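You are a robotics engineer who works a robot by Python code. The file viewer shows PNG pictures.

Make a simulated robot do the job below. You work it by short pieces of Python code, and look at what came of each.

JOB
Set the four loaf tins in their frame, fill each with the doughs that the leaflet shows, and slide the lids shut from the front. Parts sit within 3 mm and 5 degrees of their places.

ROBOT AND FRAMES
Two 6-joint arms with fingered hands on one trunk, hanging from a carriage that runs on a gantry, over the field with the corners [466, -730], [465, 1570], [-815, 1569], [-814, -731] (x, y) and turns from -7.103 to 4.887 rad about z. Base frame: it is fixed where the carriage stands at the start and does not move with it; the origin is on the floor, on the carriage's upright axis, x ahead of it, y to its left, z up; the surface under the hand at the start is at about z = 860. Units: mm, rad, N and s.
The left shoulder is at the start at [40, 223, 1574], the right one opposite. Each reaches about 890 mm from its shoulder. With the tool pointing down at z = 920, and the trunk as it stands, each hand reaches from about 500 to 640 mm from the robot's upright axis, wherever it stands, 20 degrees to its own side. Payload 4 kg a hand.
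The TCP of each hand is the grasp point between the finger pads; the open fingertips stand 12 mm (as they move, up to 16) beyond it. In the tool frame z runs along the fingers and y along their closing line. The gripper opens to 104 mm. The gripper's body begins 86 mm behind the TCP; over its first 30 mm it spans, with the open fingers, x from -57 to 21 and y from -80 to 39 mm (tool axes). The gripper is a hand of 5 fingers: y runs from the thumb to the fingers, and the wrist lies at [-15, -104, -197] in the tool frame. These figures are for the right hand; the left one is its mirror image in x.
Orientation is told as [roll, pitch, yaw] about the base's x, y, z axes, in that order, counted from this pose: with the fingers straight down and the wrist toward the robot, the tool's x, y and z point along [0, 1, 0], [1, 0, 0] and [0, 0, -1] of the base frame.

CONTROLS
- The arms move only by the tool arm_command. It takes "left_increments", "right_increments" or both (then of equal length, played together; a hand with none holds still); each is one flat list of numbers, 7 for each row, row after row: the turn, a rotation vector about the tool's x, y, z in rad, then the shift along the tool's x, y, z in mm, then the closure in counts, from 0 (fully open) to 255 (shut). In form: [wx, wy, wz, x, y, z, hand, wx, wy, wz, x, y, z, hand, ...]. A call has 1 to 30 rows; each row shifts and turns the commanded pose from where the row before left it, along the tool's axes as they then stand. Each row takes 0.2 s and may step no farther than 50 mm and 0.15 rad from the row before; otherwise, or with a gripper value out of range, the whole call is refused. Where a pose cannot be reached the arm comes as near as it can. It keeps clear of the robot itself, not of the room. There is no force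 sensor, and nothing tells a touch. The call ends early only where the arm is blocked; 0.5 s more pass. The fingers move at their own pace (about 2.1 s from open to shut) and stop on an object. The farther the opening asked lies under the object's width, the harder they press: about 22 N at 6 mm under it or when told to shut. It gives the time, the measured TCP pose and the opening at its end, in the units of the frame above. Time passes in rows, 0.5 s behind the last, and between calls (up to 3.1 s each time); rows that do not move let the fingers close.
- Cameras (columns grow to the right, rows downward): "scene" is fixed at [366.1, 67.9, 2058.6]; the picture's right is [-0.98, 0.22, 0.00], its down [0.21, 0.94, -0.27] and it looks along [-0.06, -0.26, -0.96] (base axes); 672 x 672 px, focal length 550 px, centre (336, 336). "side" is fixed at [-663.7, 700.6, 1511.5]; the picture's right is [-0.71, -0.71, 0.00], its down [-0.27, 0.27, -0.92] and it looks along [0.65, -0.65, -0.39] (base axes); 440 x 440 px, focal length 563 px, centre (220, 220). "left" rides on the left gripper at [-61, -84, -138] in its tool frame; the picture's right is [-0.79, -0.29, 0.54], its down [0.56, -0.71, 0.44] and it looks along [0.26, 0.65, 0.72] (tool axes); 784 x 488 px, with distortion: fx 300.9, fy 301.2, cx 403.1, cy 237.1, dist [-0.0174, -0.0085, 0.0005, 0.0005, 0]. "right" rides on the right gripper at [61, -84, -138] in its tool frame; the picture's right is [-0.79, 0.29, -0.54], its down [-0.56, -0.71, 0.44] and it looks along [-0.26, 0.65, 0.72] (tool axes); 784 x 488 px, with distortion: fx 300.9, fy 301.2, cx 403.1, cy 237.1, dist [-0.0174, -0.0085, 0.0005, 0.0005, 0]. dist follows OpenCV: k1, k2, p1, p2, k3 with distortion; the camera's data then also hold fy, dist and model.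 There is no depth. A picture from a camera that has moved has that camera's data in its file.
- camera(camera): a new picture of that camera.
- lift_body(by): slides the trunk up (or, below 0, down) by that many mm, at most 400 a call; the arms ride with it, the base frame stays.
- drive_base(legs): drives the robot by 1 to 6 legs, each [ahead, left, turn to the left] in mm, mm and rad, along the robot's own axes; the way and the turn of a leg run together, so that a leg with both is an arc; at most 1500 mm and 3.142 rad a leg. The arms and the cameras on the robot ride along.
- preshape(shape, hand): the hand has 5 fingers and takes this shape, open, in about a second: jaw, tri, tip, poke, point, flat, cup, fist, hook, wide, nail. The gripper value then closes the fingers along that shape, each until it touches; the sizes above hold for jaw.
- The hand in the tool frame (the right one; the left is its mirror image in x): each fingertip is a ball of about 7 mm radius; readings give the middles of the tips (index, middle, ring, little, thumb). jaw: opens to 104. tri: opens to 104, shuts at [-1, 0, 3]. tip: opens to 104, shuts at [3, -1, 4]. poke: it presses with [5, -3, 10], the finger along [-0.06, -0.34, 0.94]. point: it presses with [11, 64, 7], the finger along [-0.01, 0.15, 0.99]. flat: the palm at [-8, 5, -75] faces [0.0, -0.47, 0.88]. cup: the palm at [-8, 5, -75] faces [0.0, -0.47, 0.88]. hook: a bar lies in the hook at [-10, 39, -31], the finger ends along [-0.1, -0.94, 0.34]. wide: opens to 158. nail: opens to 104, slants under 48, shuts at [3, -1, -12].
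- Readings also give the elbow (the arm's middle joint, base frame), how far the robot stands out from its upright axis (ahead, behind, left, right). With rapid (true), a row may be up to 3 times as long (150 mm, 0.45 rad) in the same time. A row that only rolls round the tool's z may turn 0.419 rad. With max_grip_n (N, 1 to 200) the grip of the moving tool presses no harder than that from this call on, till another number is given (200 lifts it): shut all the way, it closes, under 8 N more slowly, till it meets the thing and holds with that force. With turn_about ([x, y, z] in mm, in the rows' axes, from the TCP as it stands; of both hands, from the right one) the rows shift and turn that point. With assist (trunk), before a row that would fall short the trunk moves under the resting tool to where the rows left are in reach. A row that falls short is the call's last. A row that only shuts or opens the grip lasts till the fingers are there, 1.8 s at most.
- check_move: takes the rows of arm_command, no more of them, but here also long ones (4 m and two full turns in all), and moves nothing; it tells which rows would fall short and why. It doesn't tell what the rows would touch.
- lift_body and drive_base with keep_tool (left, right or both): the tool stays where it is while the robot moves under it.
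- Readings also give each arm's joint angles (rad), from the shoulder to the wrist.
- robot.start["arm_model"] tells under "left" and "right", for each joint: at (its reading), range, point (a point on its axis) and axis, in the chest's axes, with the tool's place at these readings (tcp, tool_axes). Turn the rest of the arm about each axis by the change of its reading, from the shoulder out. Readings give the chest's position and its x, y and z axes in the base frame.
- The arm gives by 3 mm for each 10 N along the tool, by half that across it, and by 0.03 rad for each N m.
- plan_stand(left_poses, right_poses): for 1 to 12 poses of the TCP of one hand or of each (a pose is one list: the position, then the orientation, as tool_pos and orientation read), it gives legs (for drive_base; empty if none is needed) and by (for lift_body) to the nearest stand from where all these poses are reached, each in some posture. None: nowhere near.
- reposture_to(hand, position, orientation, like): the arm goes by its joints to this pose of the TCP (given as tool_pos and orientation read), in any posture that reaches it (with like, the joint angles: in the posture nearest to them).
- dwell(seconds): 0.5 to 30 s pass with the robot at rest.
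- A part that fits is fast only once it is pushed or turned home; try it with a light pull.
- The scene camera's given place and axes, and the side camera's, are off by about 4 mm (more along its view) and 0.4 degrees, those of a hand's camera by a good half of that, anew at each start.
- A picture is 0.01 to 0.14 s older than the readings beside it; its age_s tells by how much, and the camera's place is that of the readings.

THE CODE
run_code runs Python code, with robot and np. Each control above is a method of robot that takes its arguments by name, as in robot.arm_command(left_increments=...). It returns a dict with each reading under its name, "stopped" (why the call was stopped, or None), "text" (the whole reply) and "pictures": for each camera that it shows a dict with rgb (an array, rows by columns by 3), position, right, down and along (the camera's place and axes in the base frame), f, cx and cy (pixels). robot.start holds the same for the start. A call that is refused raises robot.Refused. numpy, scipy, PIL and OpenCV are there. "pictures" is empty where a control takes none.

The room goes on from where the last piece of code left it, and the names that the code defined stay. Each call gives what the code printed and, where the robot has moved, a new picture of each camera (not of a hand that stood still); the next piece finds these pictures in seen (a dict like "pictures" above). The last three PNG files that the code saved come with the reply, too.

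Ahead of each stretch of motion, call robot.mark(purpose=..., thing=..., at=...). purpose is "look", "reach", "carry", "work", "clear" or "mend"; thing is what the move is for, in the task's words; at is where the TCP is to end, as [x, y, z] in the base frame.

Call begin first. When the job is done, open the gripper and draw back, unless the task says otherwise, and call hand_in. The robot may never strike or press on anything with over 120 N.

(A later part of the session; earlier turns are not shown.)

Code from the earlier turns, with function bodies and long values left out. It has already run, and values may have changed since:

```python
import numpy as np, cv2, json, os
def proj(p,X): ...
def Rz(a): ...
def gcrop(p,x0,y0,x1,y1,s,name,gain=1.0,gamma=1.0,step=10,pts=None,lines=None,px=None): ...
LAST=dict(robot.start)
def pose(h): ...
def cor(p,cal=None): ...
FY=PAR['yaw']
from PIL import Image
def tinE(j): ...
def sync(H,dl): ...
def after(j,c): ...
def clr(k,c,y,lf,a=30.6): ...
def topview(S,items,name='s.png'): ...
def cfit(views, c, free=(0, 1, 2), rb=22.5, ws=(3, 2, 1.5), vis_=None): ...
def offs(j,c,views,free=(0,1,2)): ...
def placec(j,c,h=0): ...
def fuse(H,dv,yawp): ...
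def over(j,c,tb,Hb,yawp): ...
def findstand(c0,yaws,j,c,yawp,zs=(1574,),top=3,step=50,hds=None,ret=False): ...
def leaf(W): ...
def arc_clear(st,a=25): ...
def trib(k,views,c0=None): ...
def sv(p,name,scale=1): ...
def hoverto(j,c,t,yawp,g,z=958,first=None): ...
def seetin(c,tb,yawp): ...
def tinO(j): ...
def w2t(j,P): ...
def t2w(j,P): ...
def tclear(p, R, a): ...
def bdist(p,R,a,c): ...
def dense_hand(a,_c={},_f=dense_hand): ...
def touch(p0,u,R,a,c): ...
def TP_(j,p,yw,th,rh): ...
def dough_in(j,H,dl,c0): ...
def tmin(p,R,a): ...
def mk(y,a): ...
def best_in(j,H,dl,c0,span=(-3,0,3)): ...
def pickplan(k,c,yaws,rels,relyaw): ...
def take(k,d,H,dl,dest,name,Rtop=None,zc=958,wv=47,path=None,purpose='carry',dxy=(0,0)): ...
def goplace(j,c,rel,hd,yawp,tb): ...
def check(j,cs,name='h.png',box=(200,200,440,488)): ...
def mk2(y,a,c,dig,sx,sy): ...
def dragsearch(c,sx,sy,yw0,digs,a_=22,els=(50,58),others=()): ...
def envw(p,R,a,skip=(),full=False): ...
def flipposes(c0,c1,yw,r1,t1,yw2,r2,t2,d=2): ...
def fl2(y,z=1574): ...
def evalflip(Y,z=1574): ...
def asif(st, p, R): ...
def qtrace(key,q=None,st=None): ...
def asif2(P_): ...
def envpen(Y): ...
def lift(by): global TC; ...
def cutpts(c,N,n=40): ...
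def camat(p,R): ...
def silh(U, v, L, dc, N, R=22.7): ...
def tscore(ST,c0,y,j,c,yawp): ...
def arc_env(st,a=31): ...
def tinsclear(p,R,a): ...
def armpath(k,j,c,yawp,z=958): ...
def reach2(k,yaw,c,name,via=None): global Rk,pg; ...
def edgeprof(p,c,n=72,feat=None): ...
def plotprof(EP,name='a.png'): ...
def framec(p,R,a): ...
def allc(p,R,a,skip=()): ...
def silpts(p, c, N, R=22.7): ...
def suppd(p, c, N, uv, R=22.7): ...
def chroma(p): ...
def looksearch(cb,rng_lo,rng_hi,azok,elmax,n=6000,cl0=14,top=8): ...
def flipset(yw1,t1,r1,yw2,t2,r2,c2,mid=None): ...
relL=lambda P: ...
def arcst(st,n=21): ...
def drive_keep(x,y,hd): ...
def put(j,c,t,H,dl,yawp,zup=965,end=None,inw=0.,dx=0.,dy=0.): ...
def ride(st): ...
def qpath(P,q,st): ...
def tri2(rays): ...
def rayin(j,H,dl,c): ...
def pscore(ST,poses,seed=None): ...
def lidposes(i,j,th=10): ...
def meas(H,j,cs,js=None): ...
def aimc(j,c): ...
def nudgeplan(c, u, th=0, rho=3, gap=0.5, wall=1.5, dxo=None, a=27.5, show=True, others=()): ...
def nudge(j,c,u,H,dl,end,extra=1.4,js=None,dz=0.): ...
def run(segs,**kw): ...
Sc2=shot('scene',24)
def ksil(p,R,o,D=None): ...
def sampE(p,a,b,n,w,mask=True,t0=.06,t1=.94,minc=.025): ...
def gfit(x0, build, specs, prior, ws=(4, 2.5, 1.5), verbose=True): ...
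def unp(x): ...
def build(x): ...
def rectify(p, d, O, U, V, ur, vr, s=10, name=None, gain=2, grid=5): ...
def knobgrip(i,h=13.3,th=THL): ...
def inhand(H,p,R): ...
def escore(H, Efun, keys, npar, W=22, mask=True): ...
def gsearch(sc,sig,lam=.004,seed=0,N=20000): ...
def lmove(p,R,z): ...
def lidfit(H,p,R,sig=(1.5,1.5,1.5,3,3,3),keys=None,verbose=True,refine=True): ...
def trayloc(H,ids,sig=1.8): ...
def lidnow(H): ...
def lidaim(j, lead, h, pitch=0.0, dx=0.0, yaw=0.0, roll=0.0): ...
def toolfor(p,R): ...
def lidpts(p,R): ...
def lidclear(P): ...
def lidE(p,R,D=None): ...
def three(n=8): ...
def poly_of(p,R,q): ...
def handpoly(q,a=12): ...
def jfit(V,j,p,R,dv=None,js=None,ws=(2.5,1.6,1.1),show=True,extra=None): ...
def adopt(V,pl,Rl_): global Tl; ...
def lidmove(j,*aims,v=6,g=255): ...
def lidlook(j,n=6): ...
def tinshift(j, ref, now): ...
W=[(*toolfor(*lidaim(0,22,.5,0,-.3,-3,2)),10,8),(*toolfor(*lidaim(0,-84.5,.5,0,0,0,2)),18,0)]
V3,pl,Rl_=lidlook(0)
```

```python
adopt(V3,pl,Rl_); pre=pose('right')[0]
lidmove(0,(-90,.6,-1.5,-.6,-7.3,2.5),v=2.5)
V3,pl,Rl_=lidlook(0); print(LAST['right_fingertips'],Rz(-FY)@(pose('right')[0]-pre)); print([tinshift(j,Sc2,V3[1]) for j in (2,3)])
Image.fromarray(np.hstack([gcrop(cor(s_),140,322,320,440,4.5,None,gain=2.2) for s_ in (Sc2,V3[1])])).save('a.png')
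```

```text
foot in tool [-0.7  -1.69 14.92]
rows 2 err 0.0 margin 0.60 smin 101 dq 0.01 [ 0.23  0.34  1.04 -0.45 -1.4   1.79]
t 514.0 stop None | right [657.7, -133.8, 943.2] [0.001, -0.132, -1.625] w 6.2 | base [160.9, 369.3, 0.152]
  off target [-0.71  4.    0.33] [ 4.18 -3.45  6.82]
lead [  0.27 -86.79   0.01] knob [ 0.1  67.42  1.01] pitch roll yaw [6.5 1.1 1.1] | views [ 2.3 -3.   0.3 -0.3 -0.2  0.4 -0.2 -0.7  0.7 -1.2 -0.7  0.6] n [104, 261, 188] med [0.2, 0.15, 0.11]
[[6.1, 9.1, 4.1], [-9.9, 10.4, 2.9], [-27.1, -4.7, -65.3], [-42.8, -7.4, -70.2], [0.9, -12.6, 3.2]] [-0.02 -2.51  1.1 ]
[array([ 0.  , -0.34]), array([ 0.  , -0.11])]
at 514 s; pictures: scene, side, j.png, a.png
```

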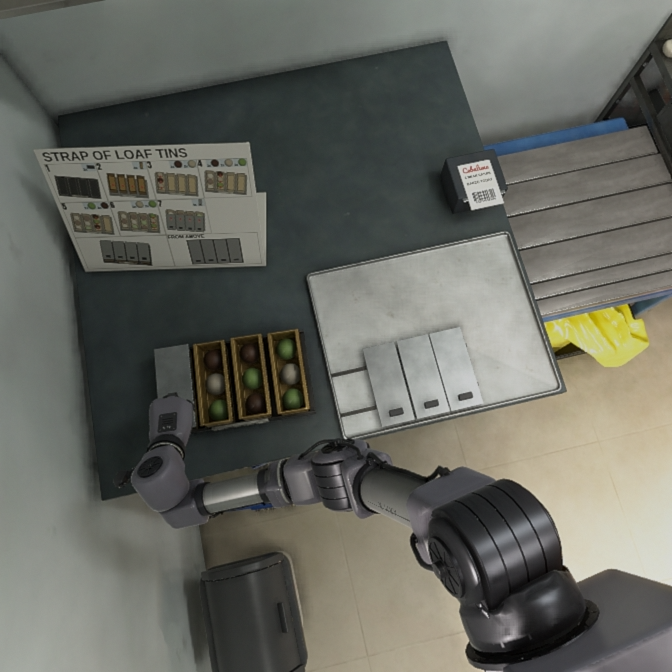

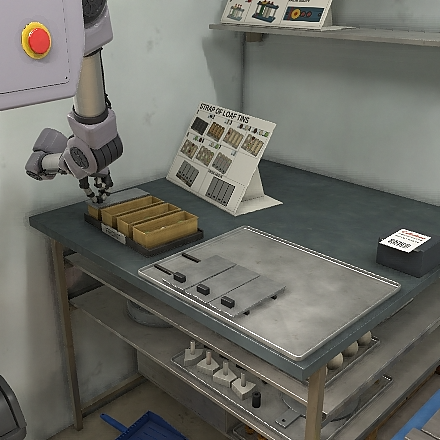

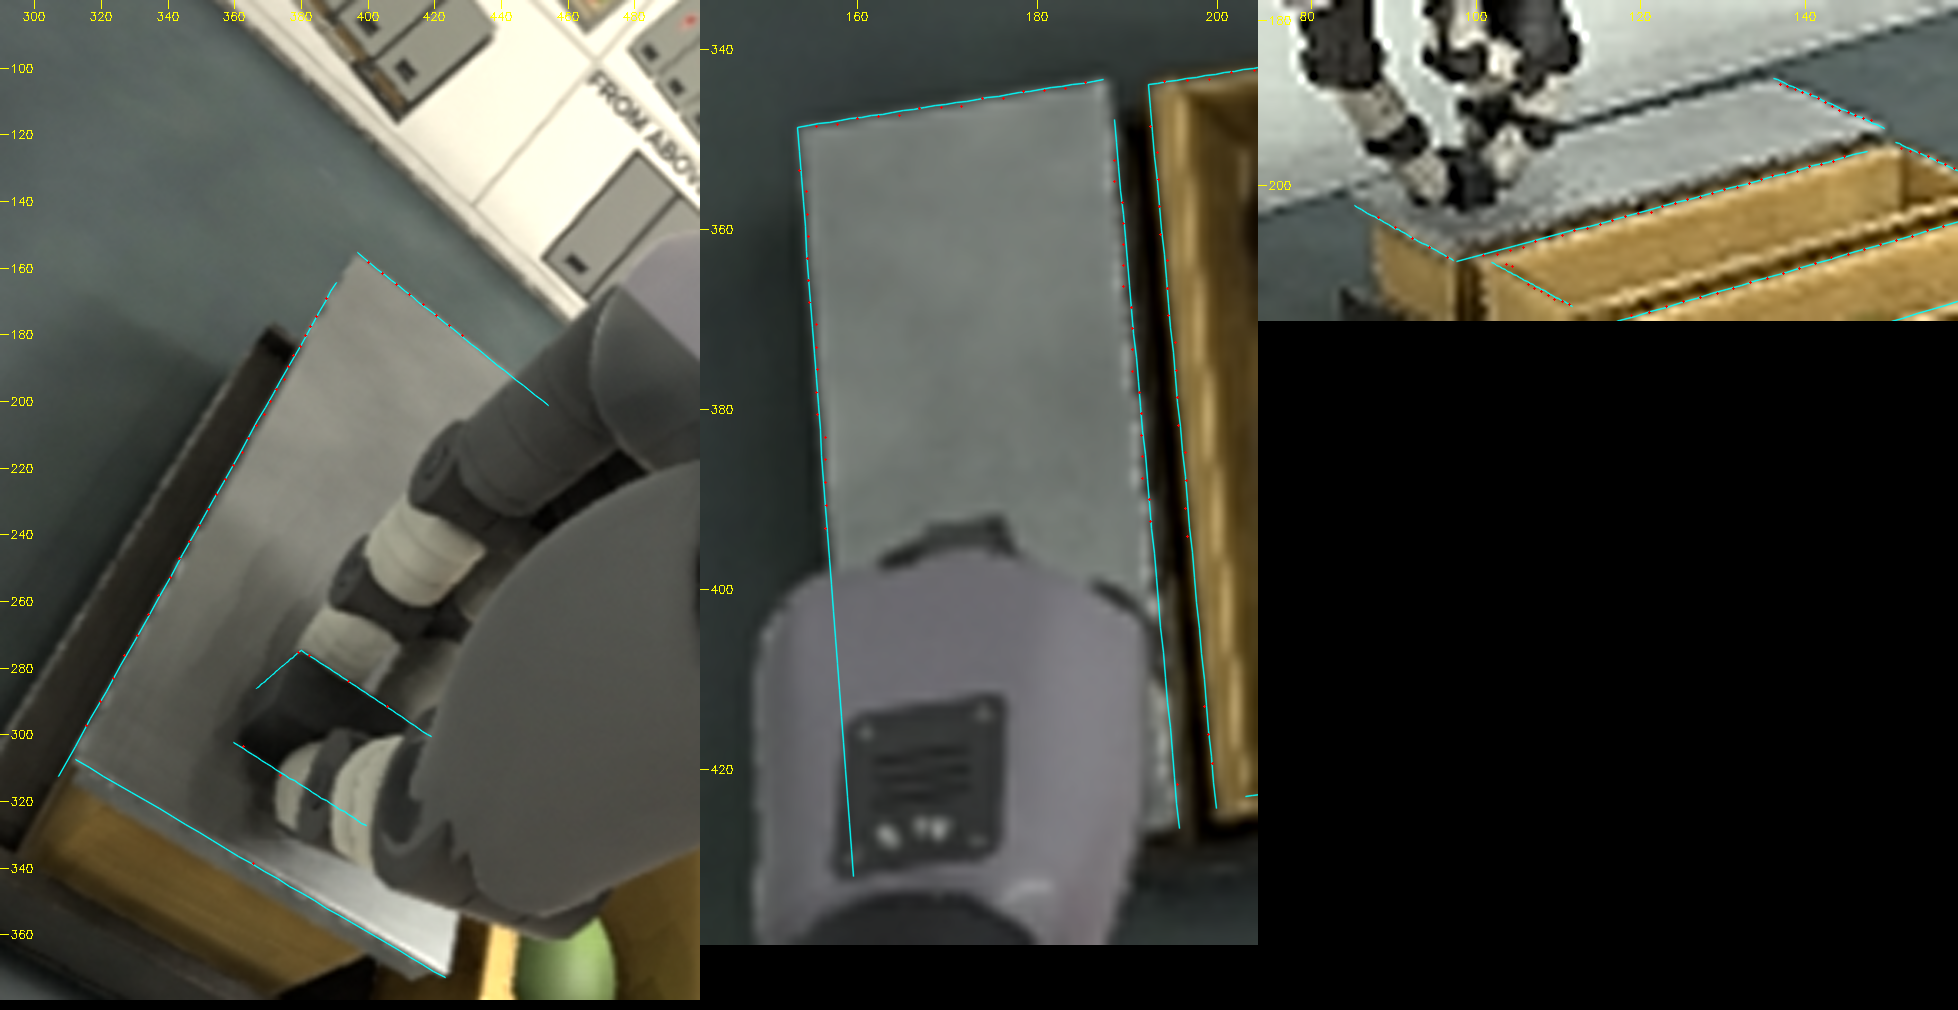

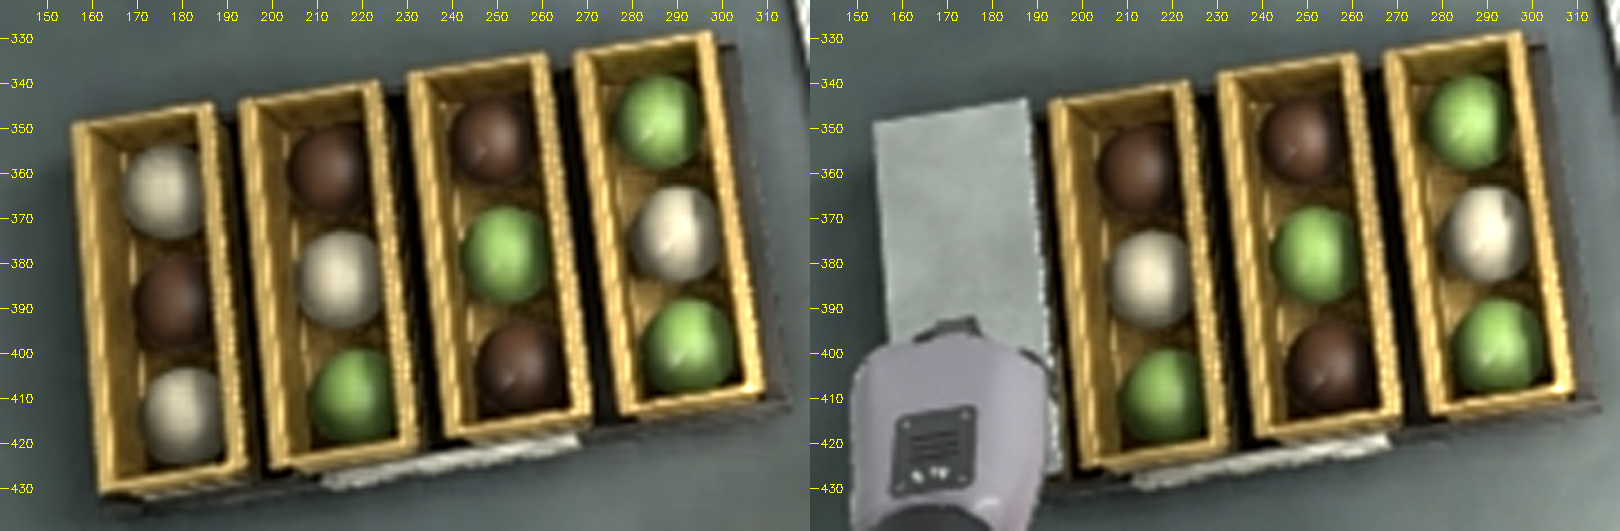

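```python
Vh=V3; pre=pose('right')[0]
lidmove(0,(-84.6,.6,-1.5,-.3,-4,2.5),v=3)
V3,pl,Rl_=lidlook(0); print(LAST['right_fingertips'],Rz(-FY)@(pose('right')[0]-pre))
Image.fromarray(np.hstack([gcrop(cor(v[0]),260,280,440,400,4.5,None,gain=2.2) for v in (Vh,V3)])).save('a.png')
Image.fromarray(np.hstack([gcrop(cor(v[2]),78,180,160,230,10,None,gain=1.6) for v in (Vh,V3)])).save('b.png')
```

```text
rows 2 err 0.0 margin 0.60 smin 101 dq 0.01 [ 0.23  0.34  1.05 -0.45 -1.41  1.79]
t 514.6 stop None | right [656.7, -130.0, 942.9] [-0.001, -0.135, -1.624] w 6.2 | base [160.9, 369.2, 0.152]
  off target [-1.88  2.4   0.03] [ 1.3  -1.29  4.26]
lead [ -0.76 -84.79   0.51] knob [-0.06 69.43  0.23] pitch roll yaw [-1.8  3.8 -4.5] | views [ 2.8 -2.7  0.7 -0.3 -0.1  0.5 -0.3 -0.9  0.7 -1.1  0.2  0.3] n [110, 260, 191] med [0.25, 0.15, 0.11]
[[6.1, 9.1, 4.1], [-9.9, 10.4, 2.9], [-27.1, -4.7, -65.3], [-42.8, -7.4, -70.2], [0.9, -12.6, 3.2]] [-1.26  3.72 -0.3 ]
at 515 s; pictures: scene, right, side, j.png, a.png, b.png
```

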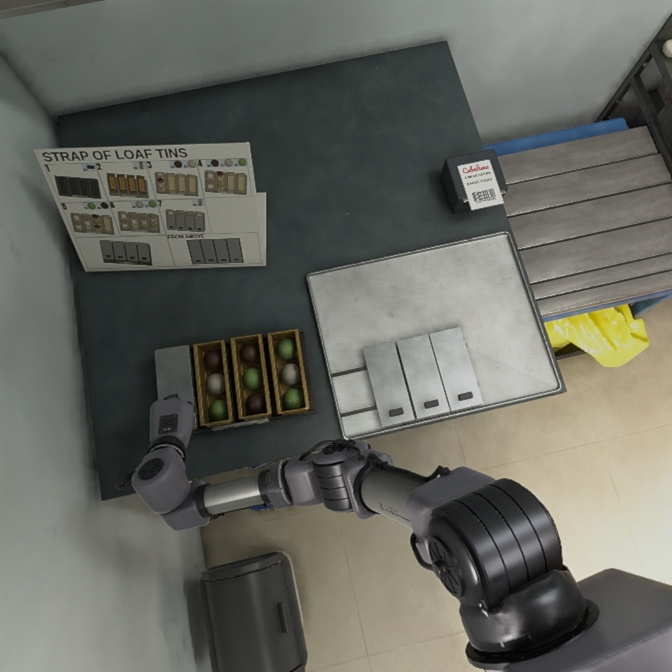

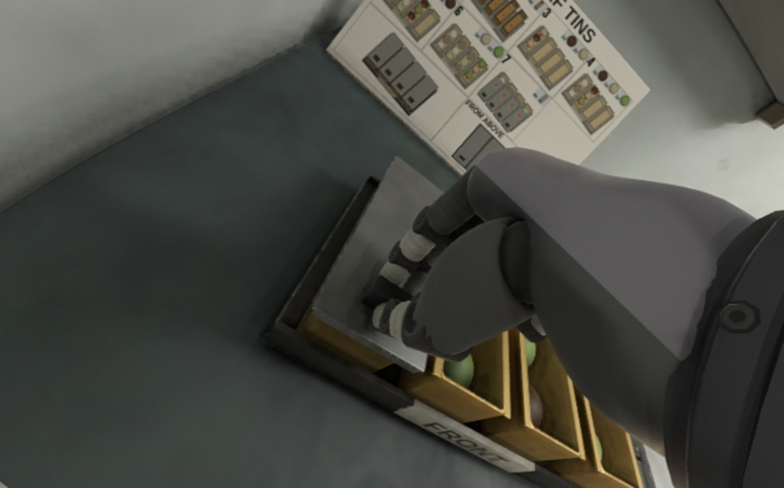

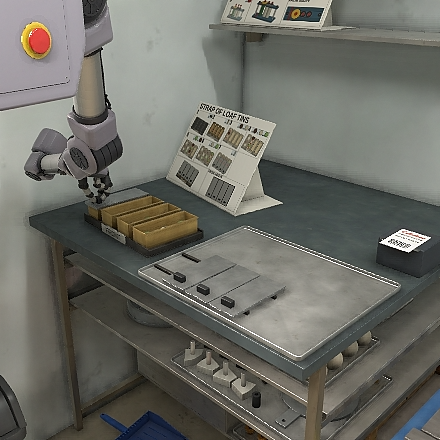

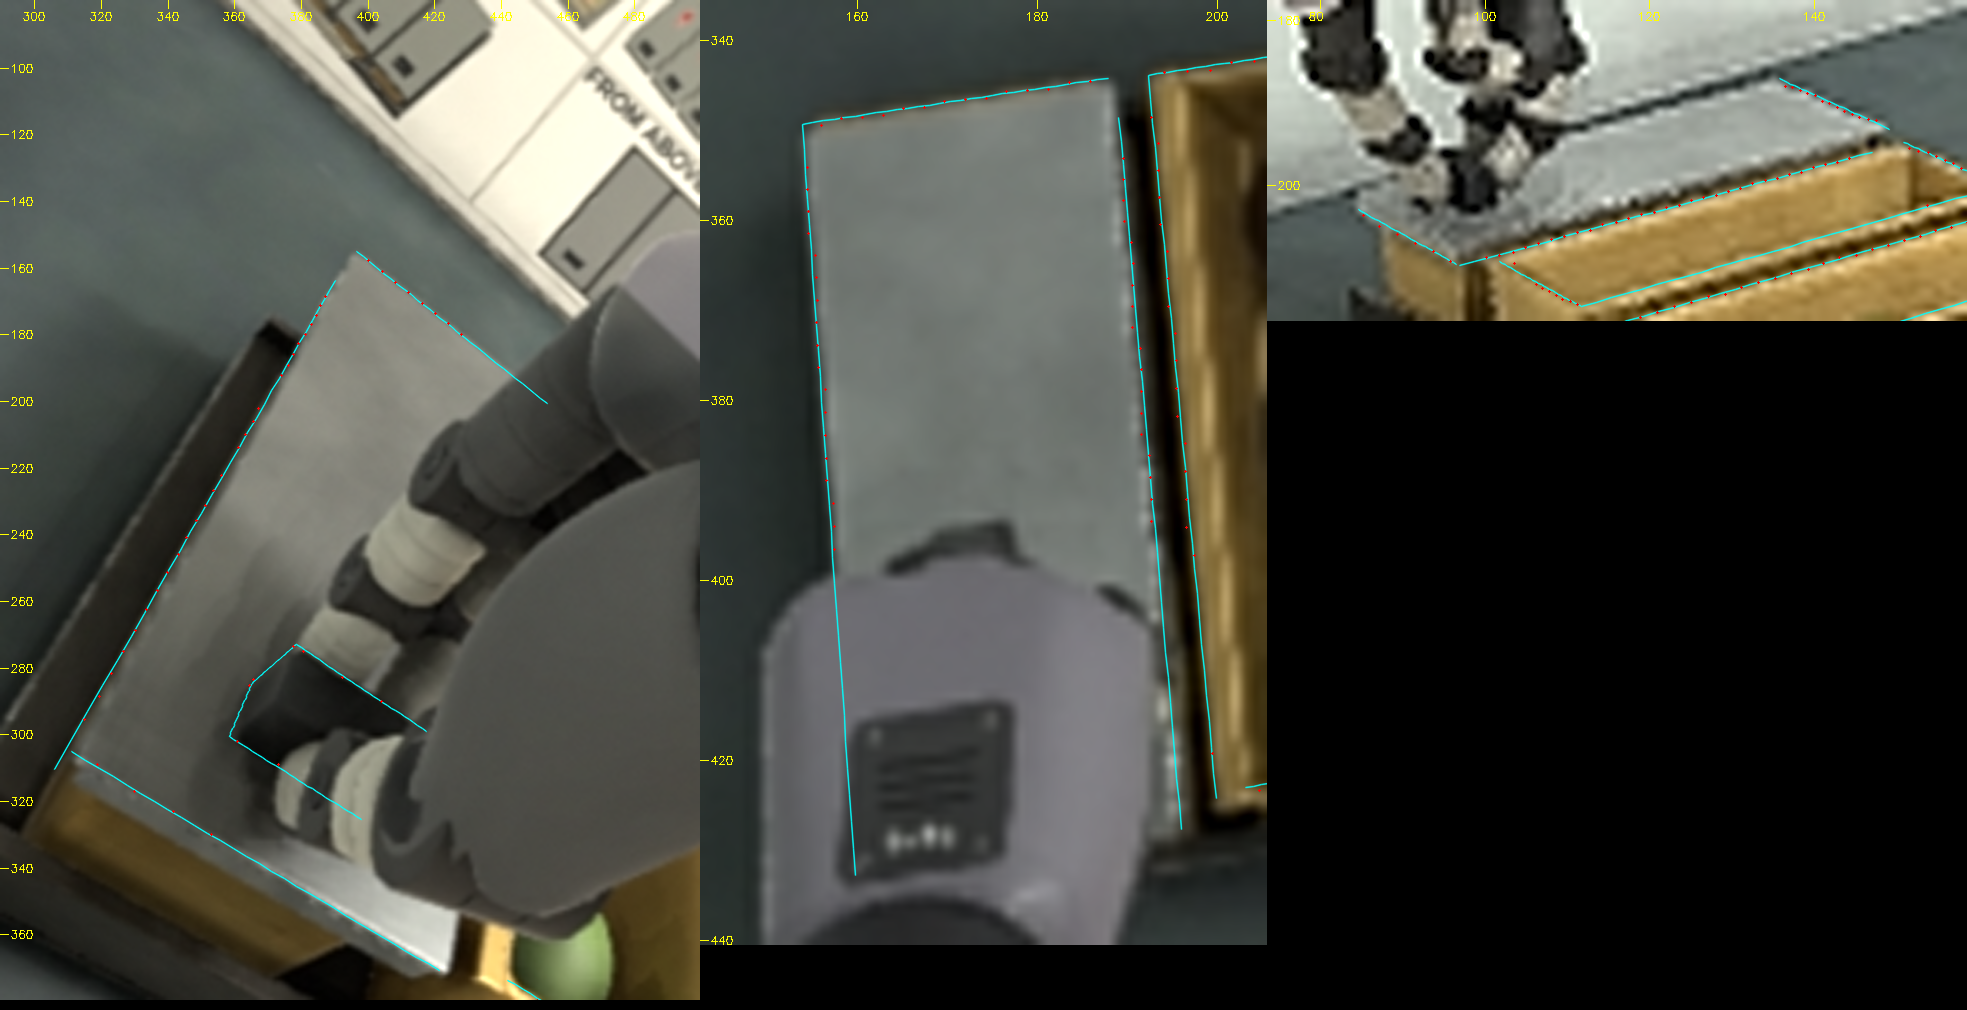

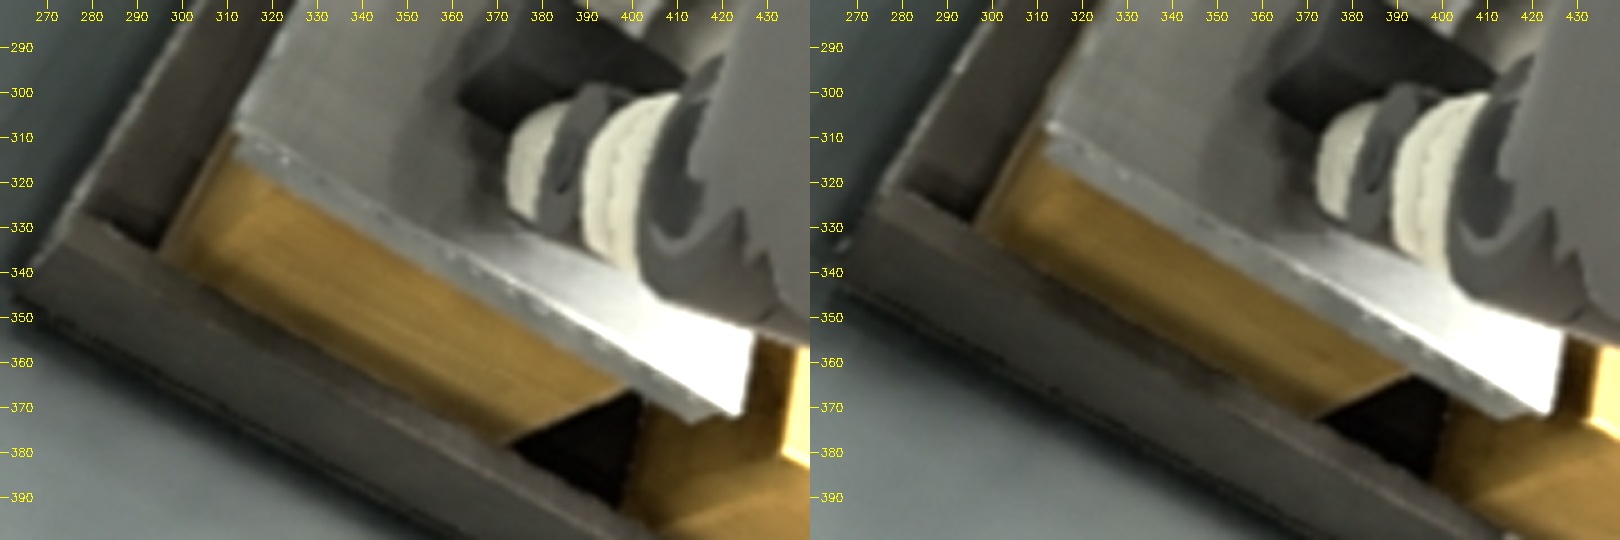

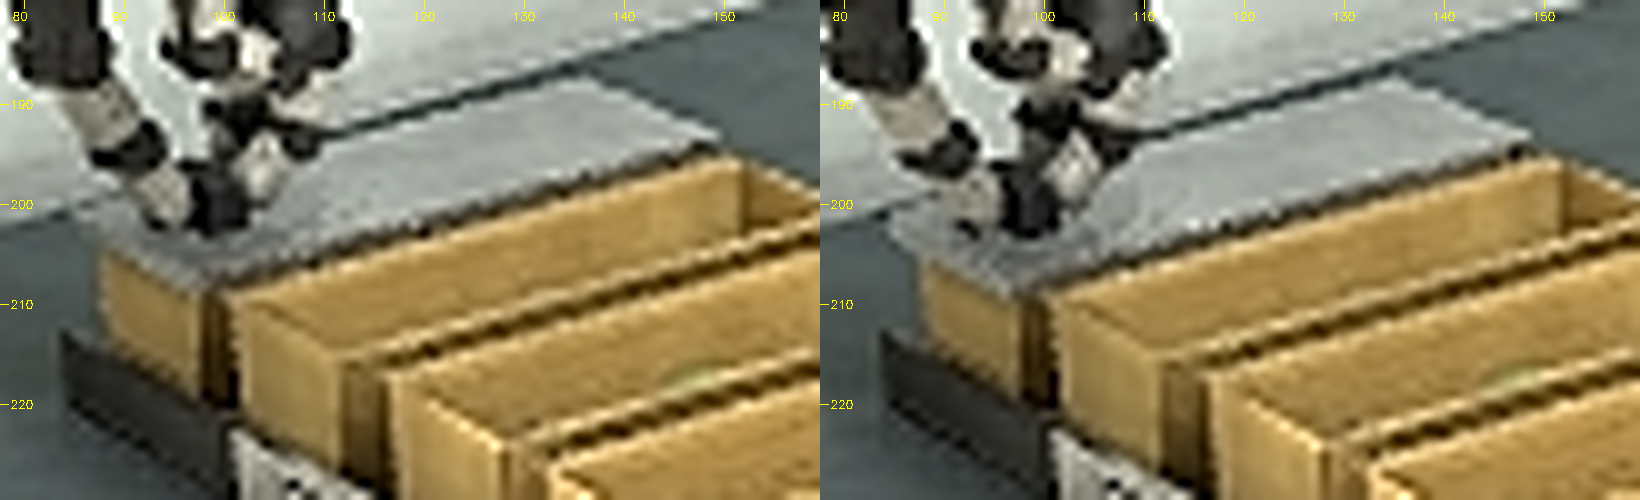

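```python
Vp=V3
W=[(*toolfor(*lidaim(0,-92.5,.2,0,0,-3,2.5)),3,0)]; run([(W,255),(1,255)])
Vh2,pl,Rl_=lidlook(0); print(LAST['right_fingertips']); print([tinshift(j,Sc2,Vh2[1]) for j in (2,3)])
E=tinE(0); d=jfit.x[6:9]; EL=lidE(pl,Rl_)
gcrop(cor(Vh2[0]),260,280,440,400,8,'a.png',gain=2.2,lines=[(a-d,b-d) for a,b in [E[k] for k in ('vFL','vFR','boF')]+[EL[k] for k in ('F','Fb')]])
Image.fromarray(np.hstack([gcrop(cor(v[2]),78,180,160,230,10,None,gain=1.6) for v in (Vp,Vh2)])).save('b.png')
```

```text
rows 4 err 0.0 margin 0.60 smin 101 dq 0.02 [ 0.23  0.35  1.04 -0.44 -1.4   1.78]
t 515.6 stop None | right [656.9, -135.0, 941.9] [-0.001, -0.131, -1.626] w 6.2 | base [160.9, 369.3, 0.152]
  off target [-1.27  5.31 -0.8 ] [ 3.8  -1.41  1.25]
lead [  0.4  -86.72   0.09] knob [-0.01 67.5   0.61] pitch roll yaw [3.4 2.  2.6] | views [ 2.5 -2.4 -0.  -0.3 -0.2  0.5 -0.2 -0.7  0.7 -1.5 -0.4  0.9] n [104, 259, 190] med [0.17, 0.16, 0.1]
[[6.5, 8.6, 4.3], [-9.9, 10.4, 2.9], [-27.1, -4.7, -65.3], [-42.8, -7.4, -70.2], [0.0, -13.7, 2.5]]
[array([ 0.  , -0.34]), array([ 0.  , -0.11])]
at 516 s; pictures: scene, right, side, j.png, a.png, b.png
```

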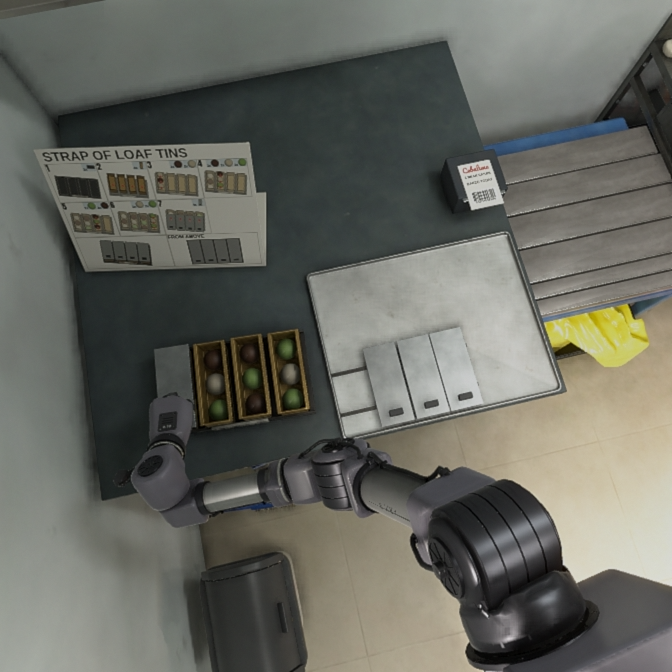

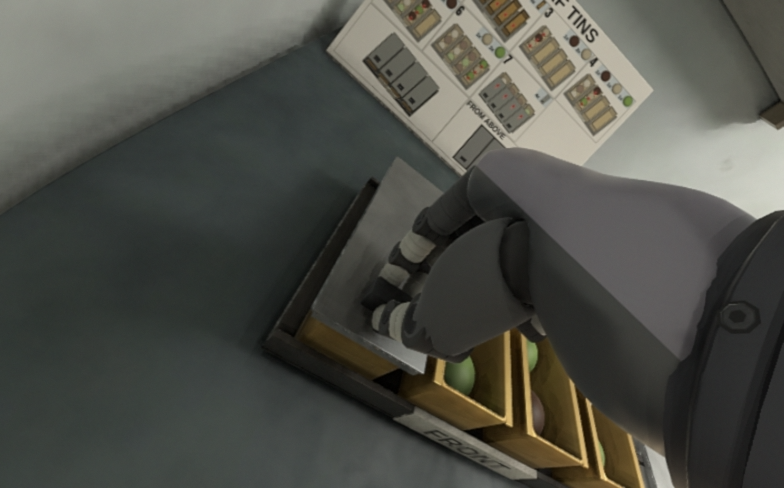

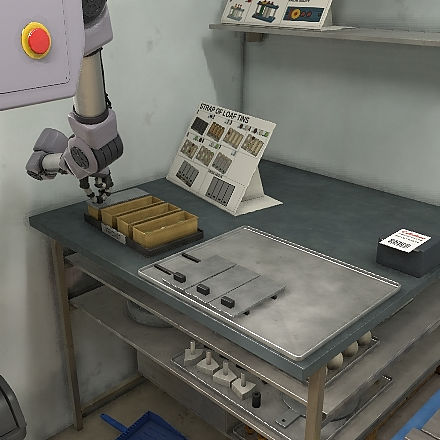

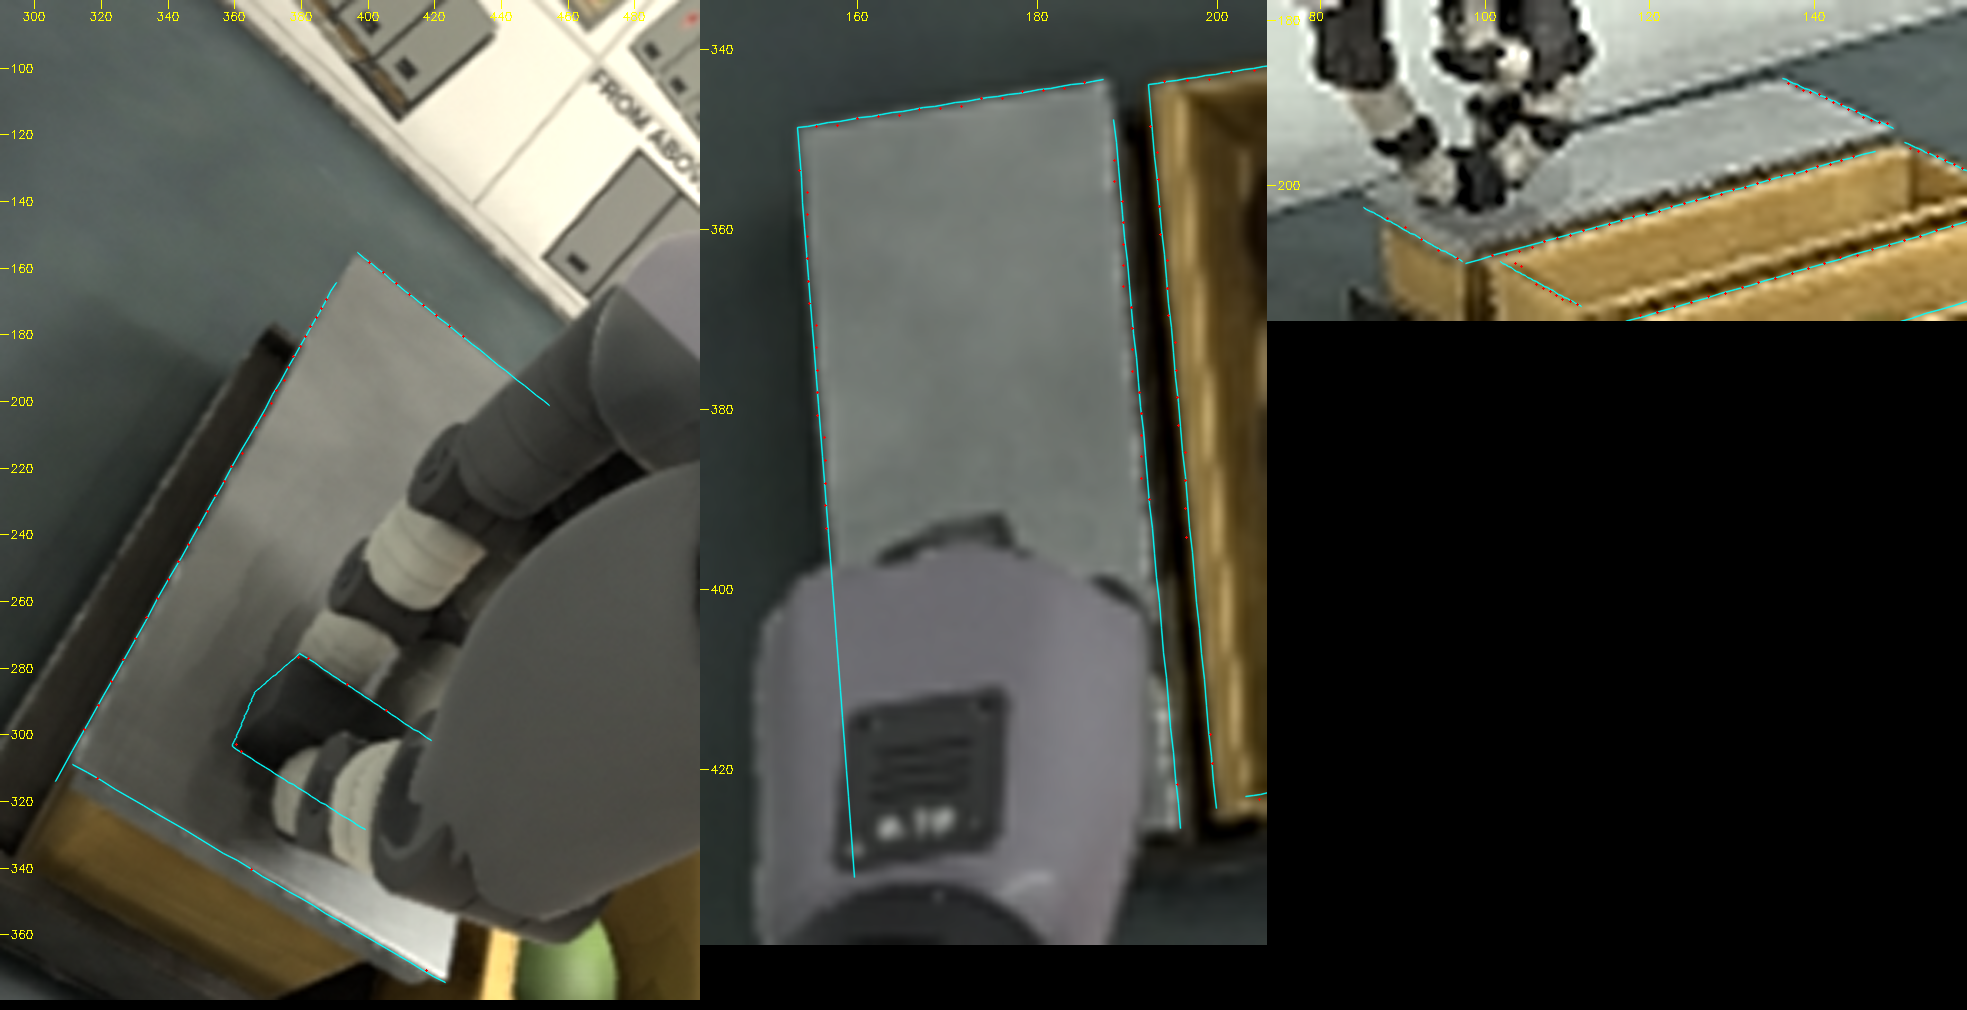

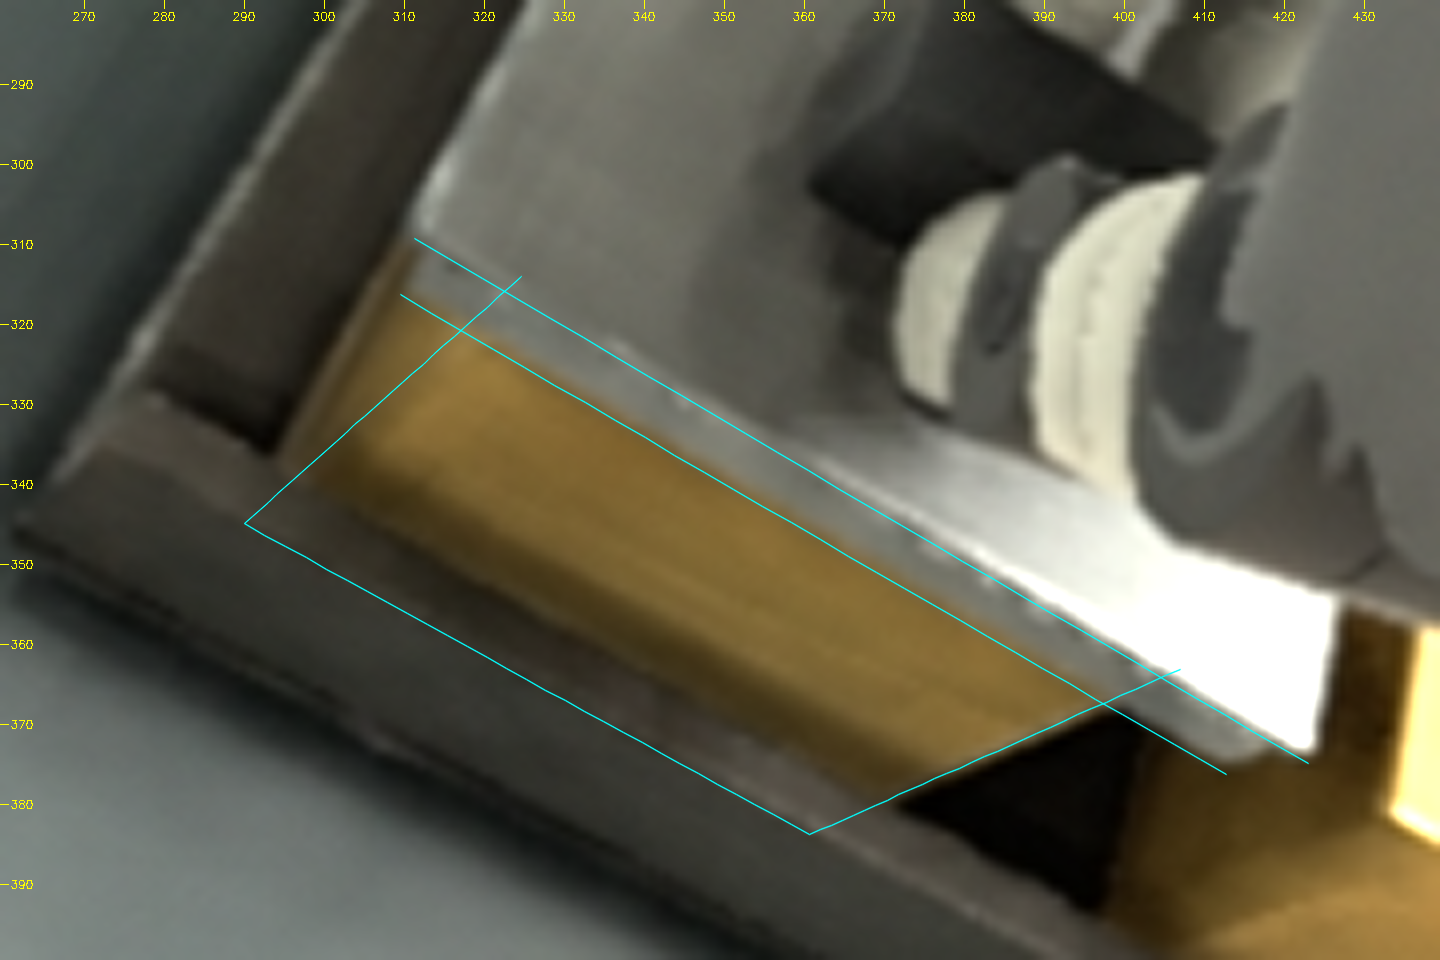

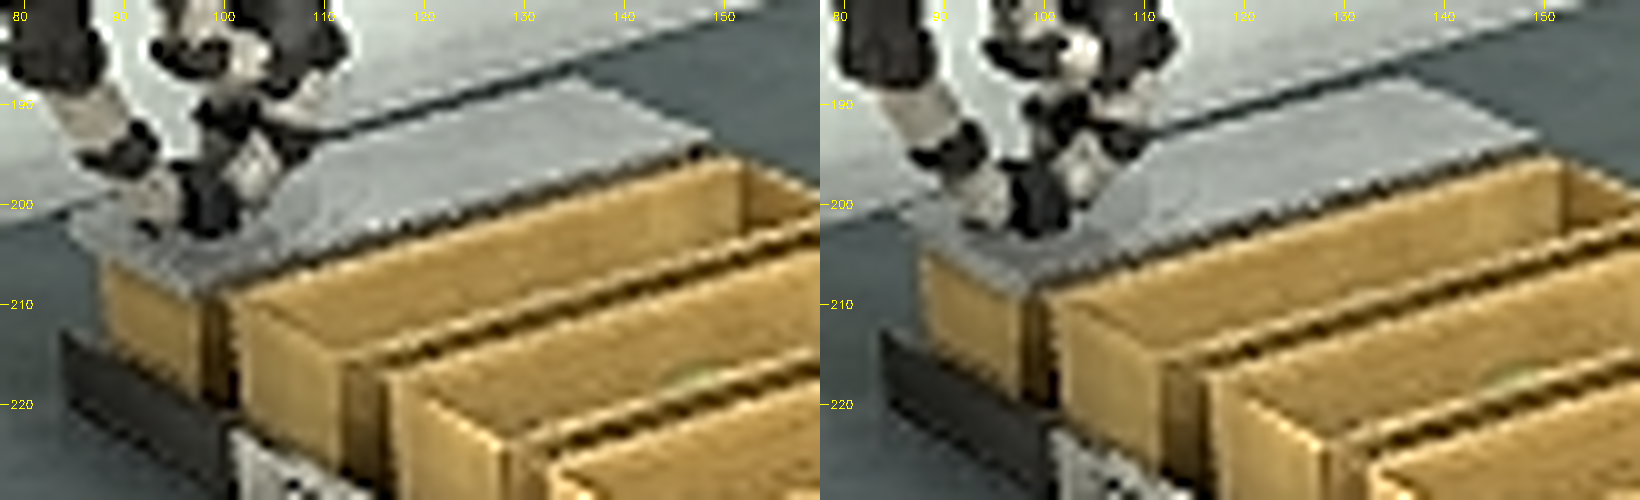

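```python
lidmove(0,(-85.2,.4,0,0,-3,2.5),v=4)
Vp2,pl,Rl_=lidlook(0); print(LAST['right_fingertips'])
Image.fromarray(np.hstack([gcrop(cor(v[0]),260,280,440,400,4.5,None,gain=2.2) for v in (Vh2,Vp2)])).save('a.png')
Image.fromarray(np.hstack([gcrop(cor(v[1]),148,335,200,360,16,None,gain=1.8) for v in (Vh2,Vp2)])).save('b.png')
```

```text
rows 2 err 0.0 margin 0.60 smin 101 dq 0.01 [ 0.22  0.34  1.05 -0.45 -1.41  1.78]
t 516.4 stop None | right [656.6, -131.5, 940.7] [-0.002, -0.134, -1.627] w 6.2 | base [160.9, 369.2, 0.151]
  off target [-2.08  1.53 -2.2 ] [ 0.86 -0.25  0.12]
lead [  0.31 -84.81   0.35] knob [ 0.   69.4  -0.21] pitch roll yaw [-3.6  3.3  2. ] | views [ 2.1 -2.3 -0.1 -0.3 -0.1  0.5 -0.3 -0.9  0.7 -0.4 -0.1  1.5] n [110, 259, 192] med [0.21, 0.16, 0.13]
[[6.1, 9.8, 3.7], [-9.9, 10.4, 4.1], [-27.1, -4.7, -65.3], [-42.8, -7.4, -70.2], [-0.1, -12.8, 3.5]]
at 516 s; pictures: scene, right, side, j.png, a.png, b.png
```

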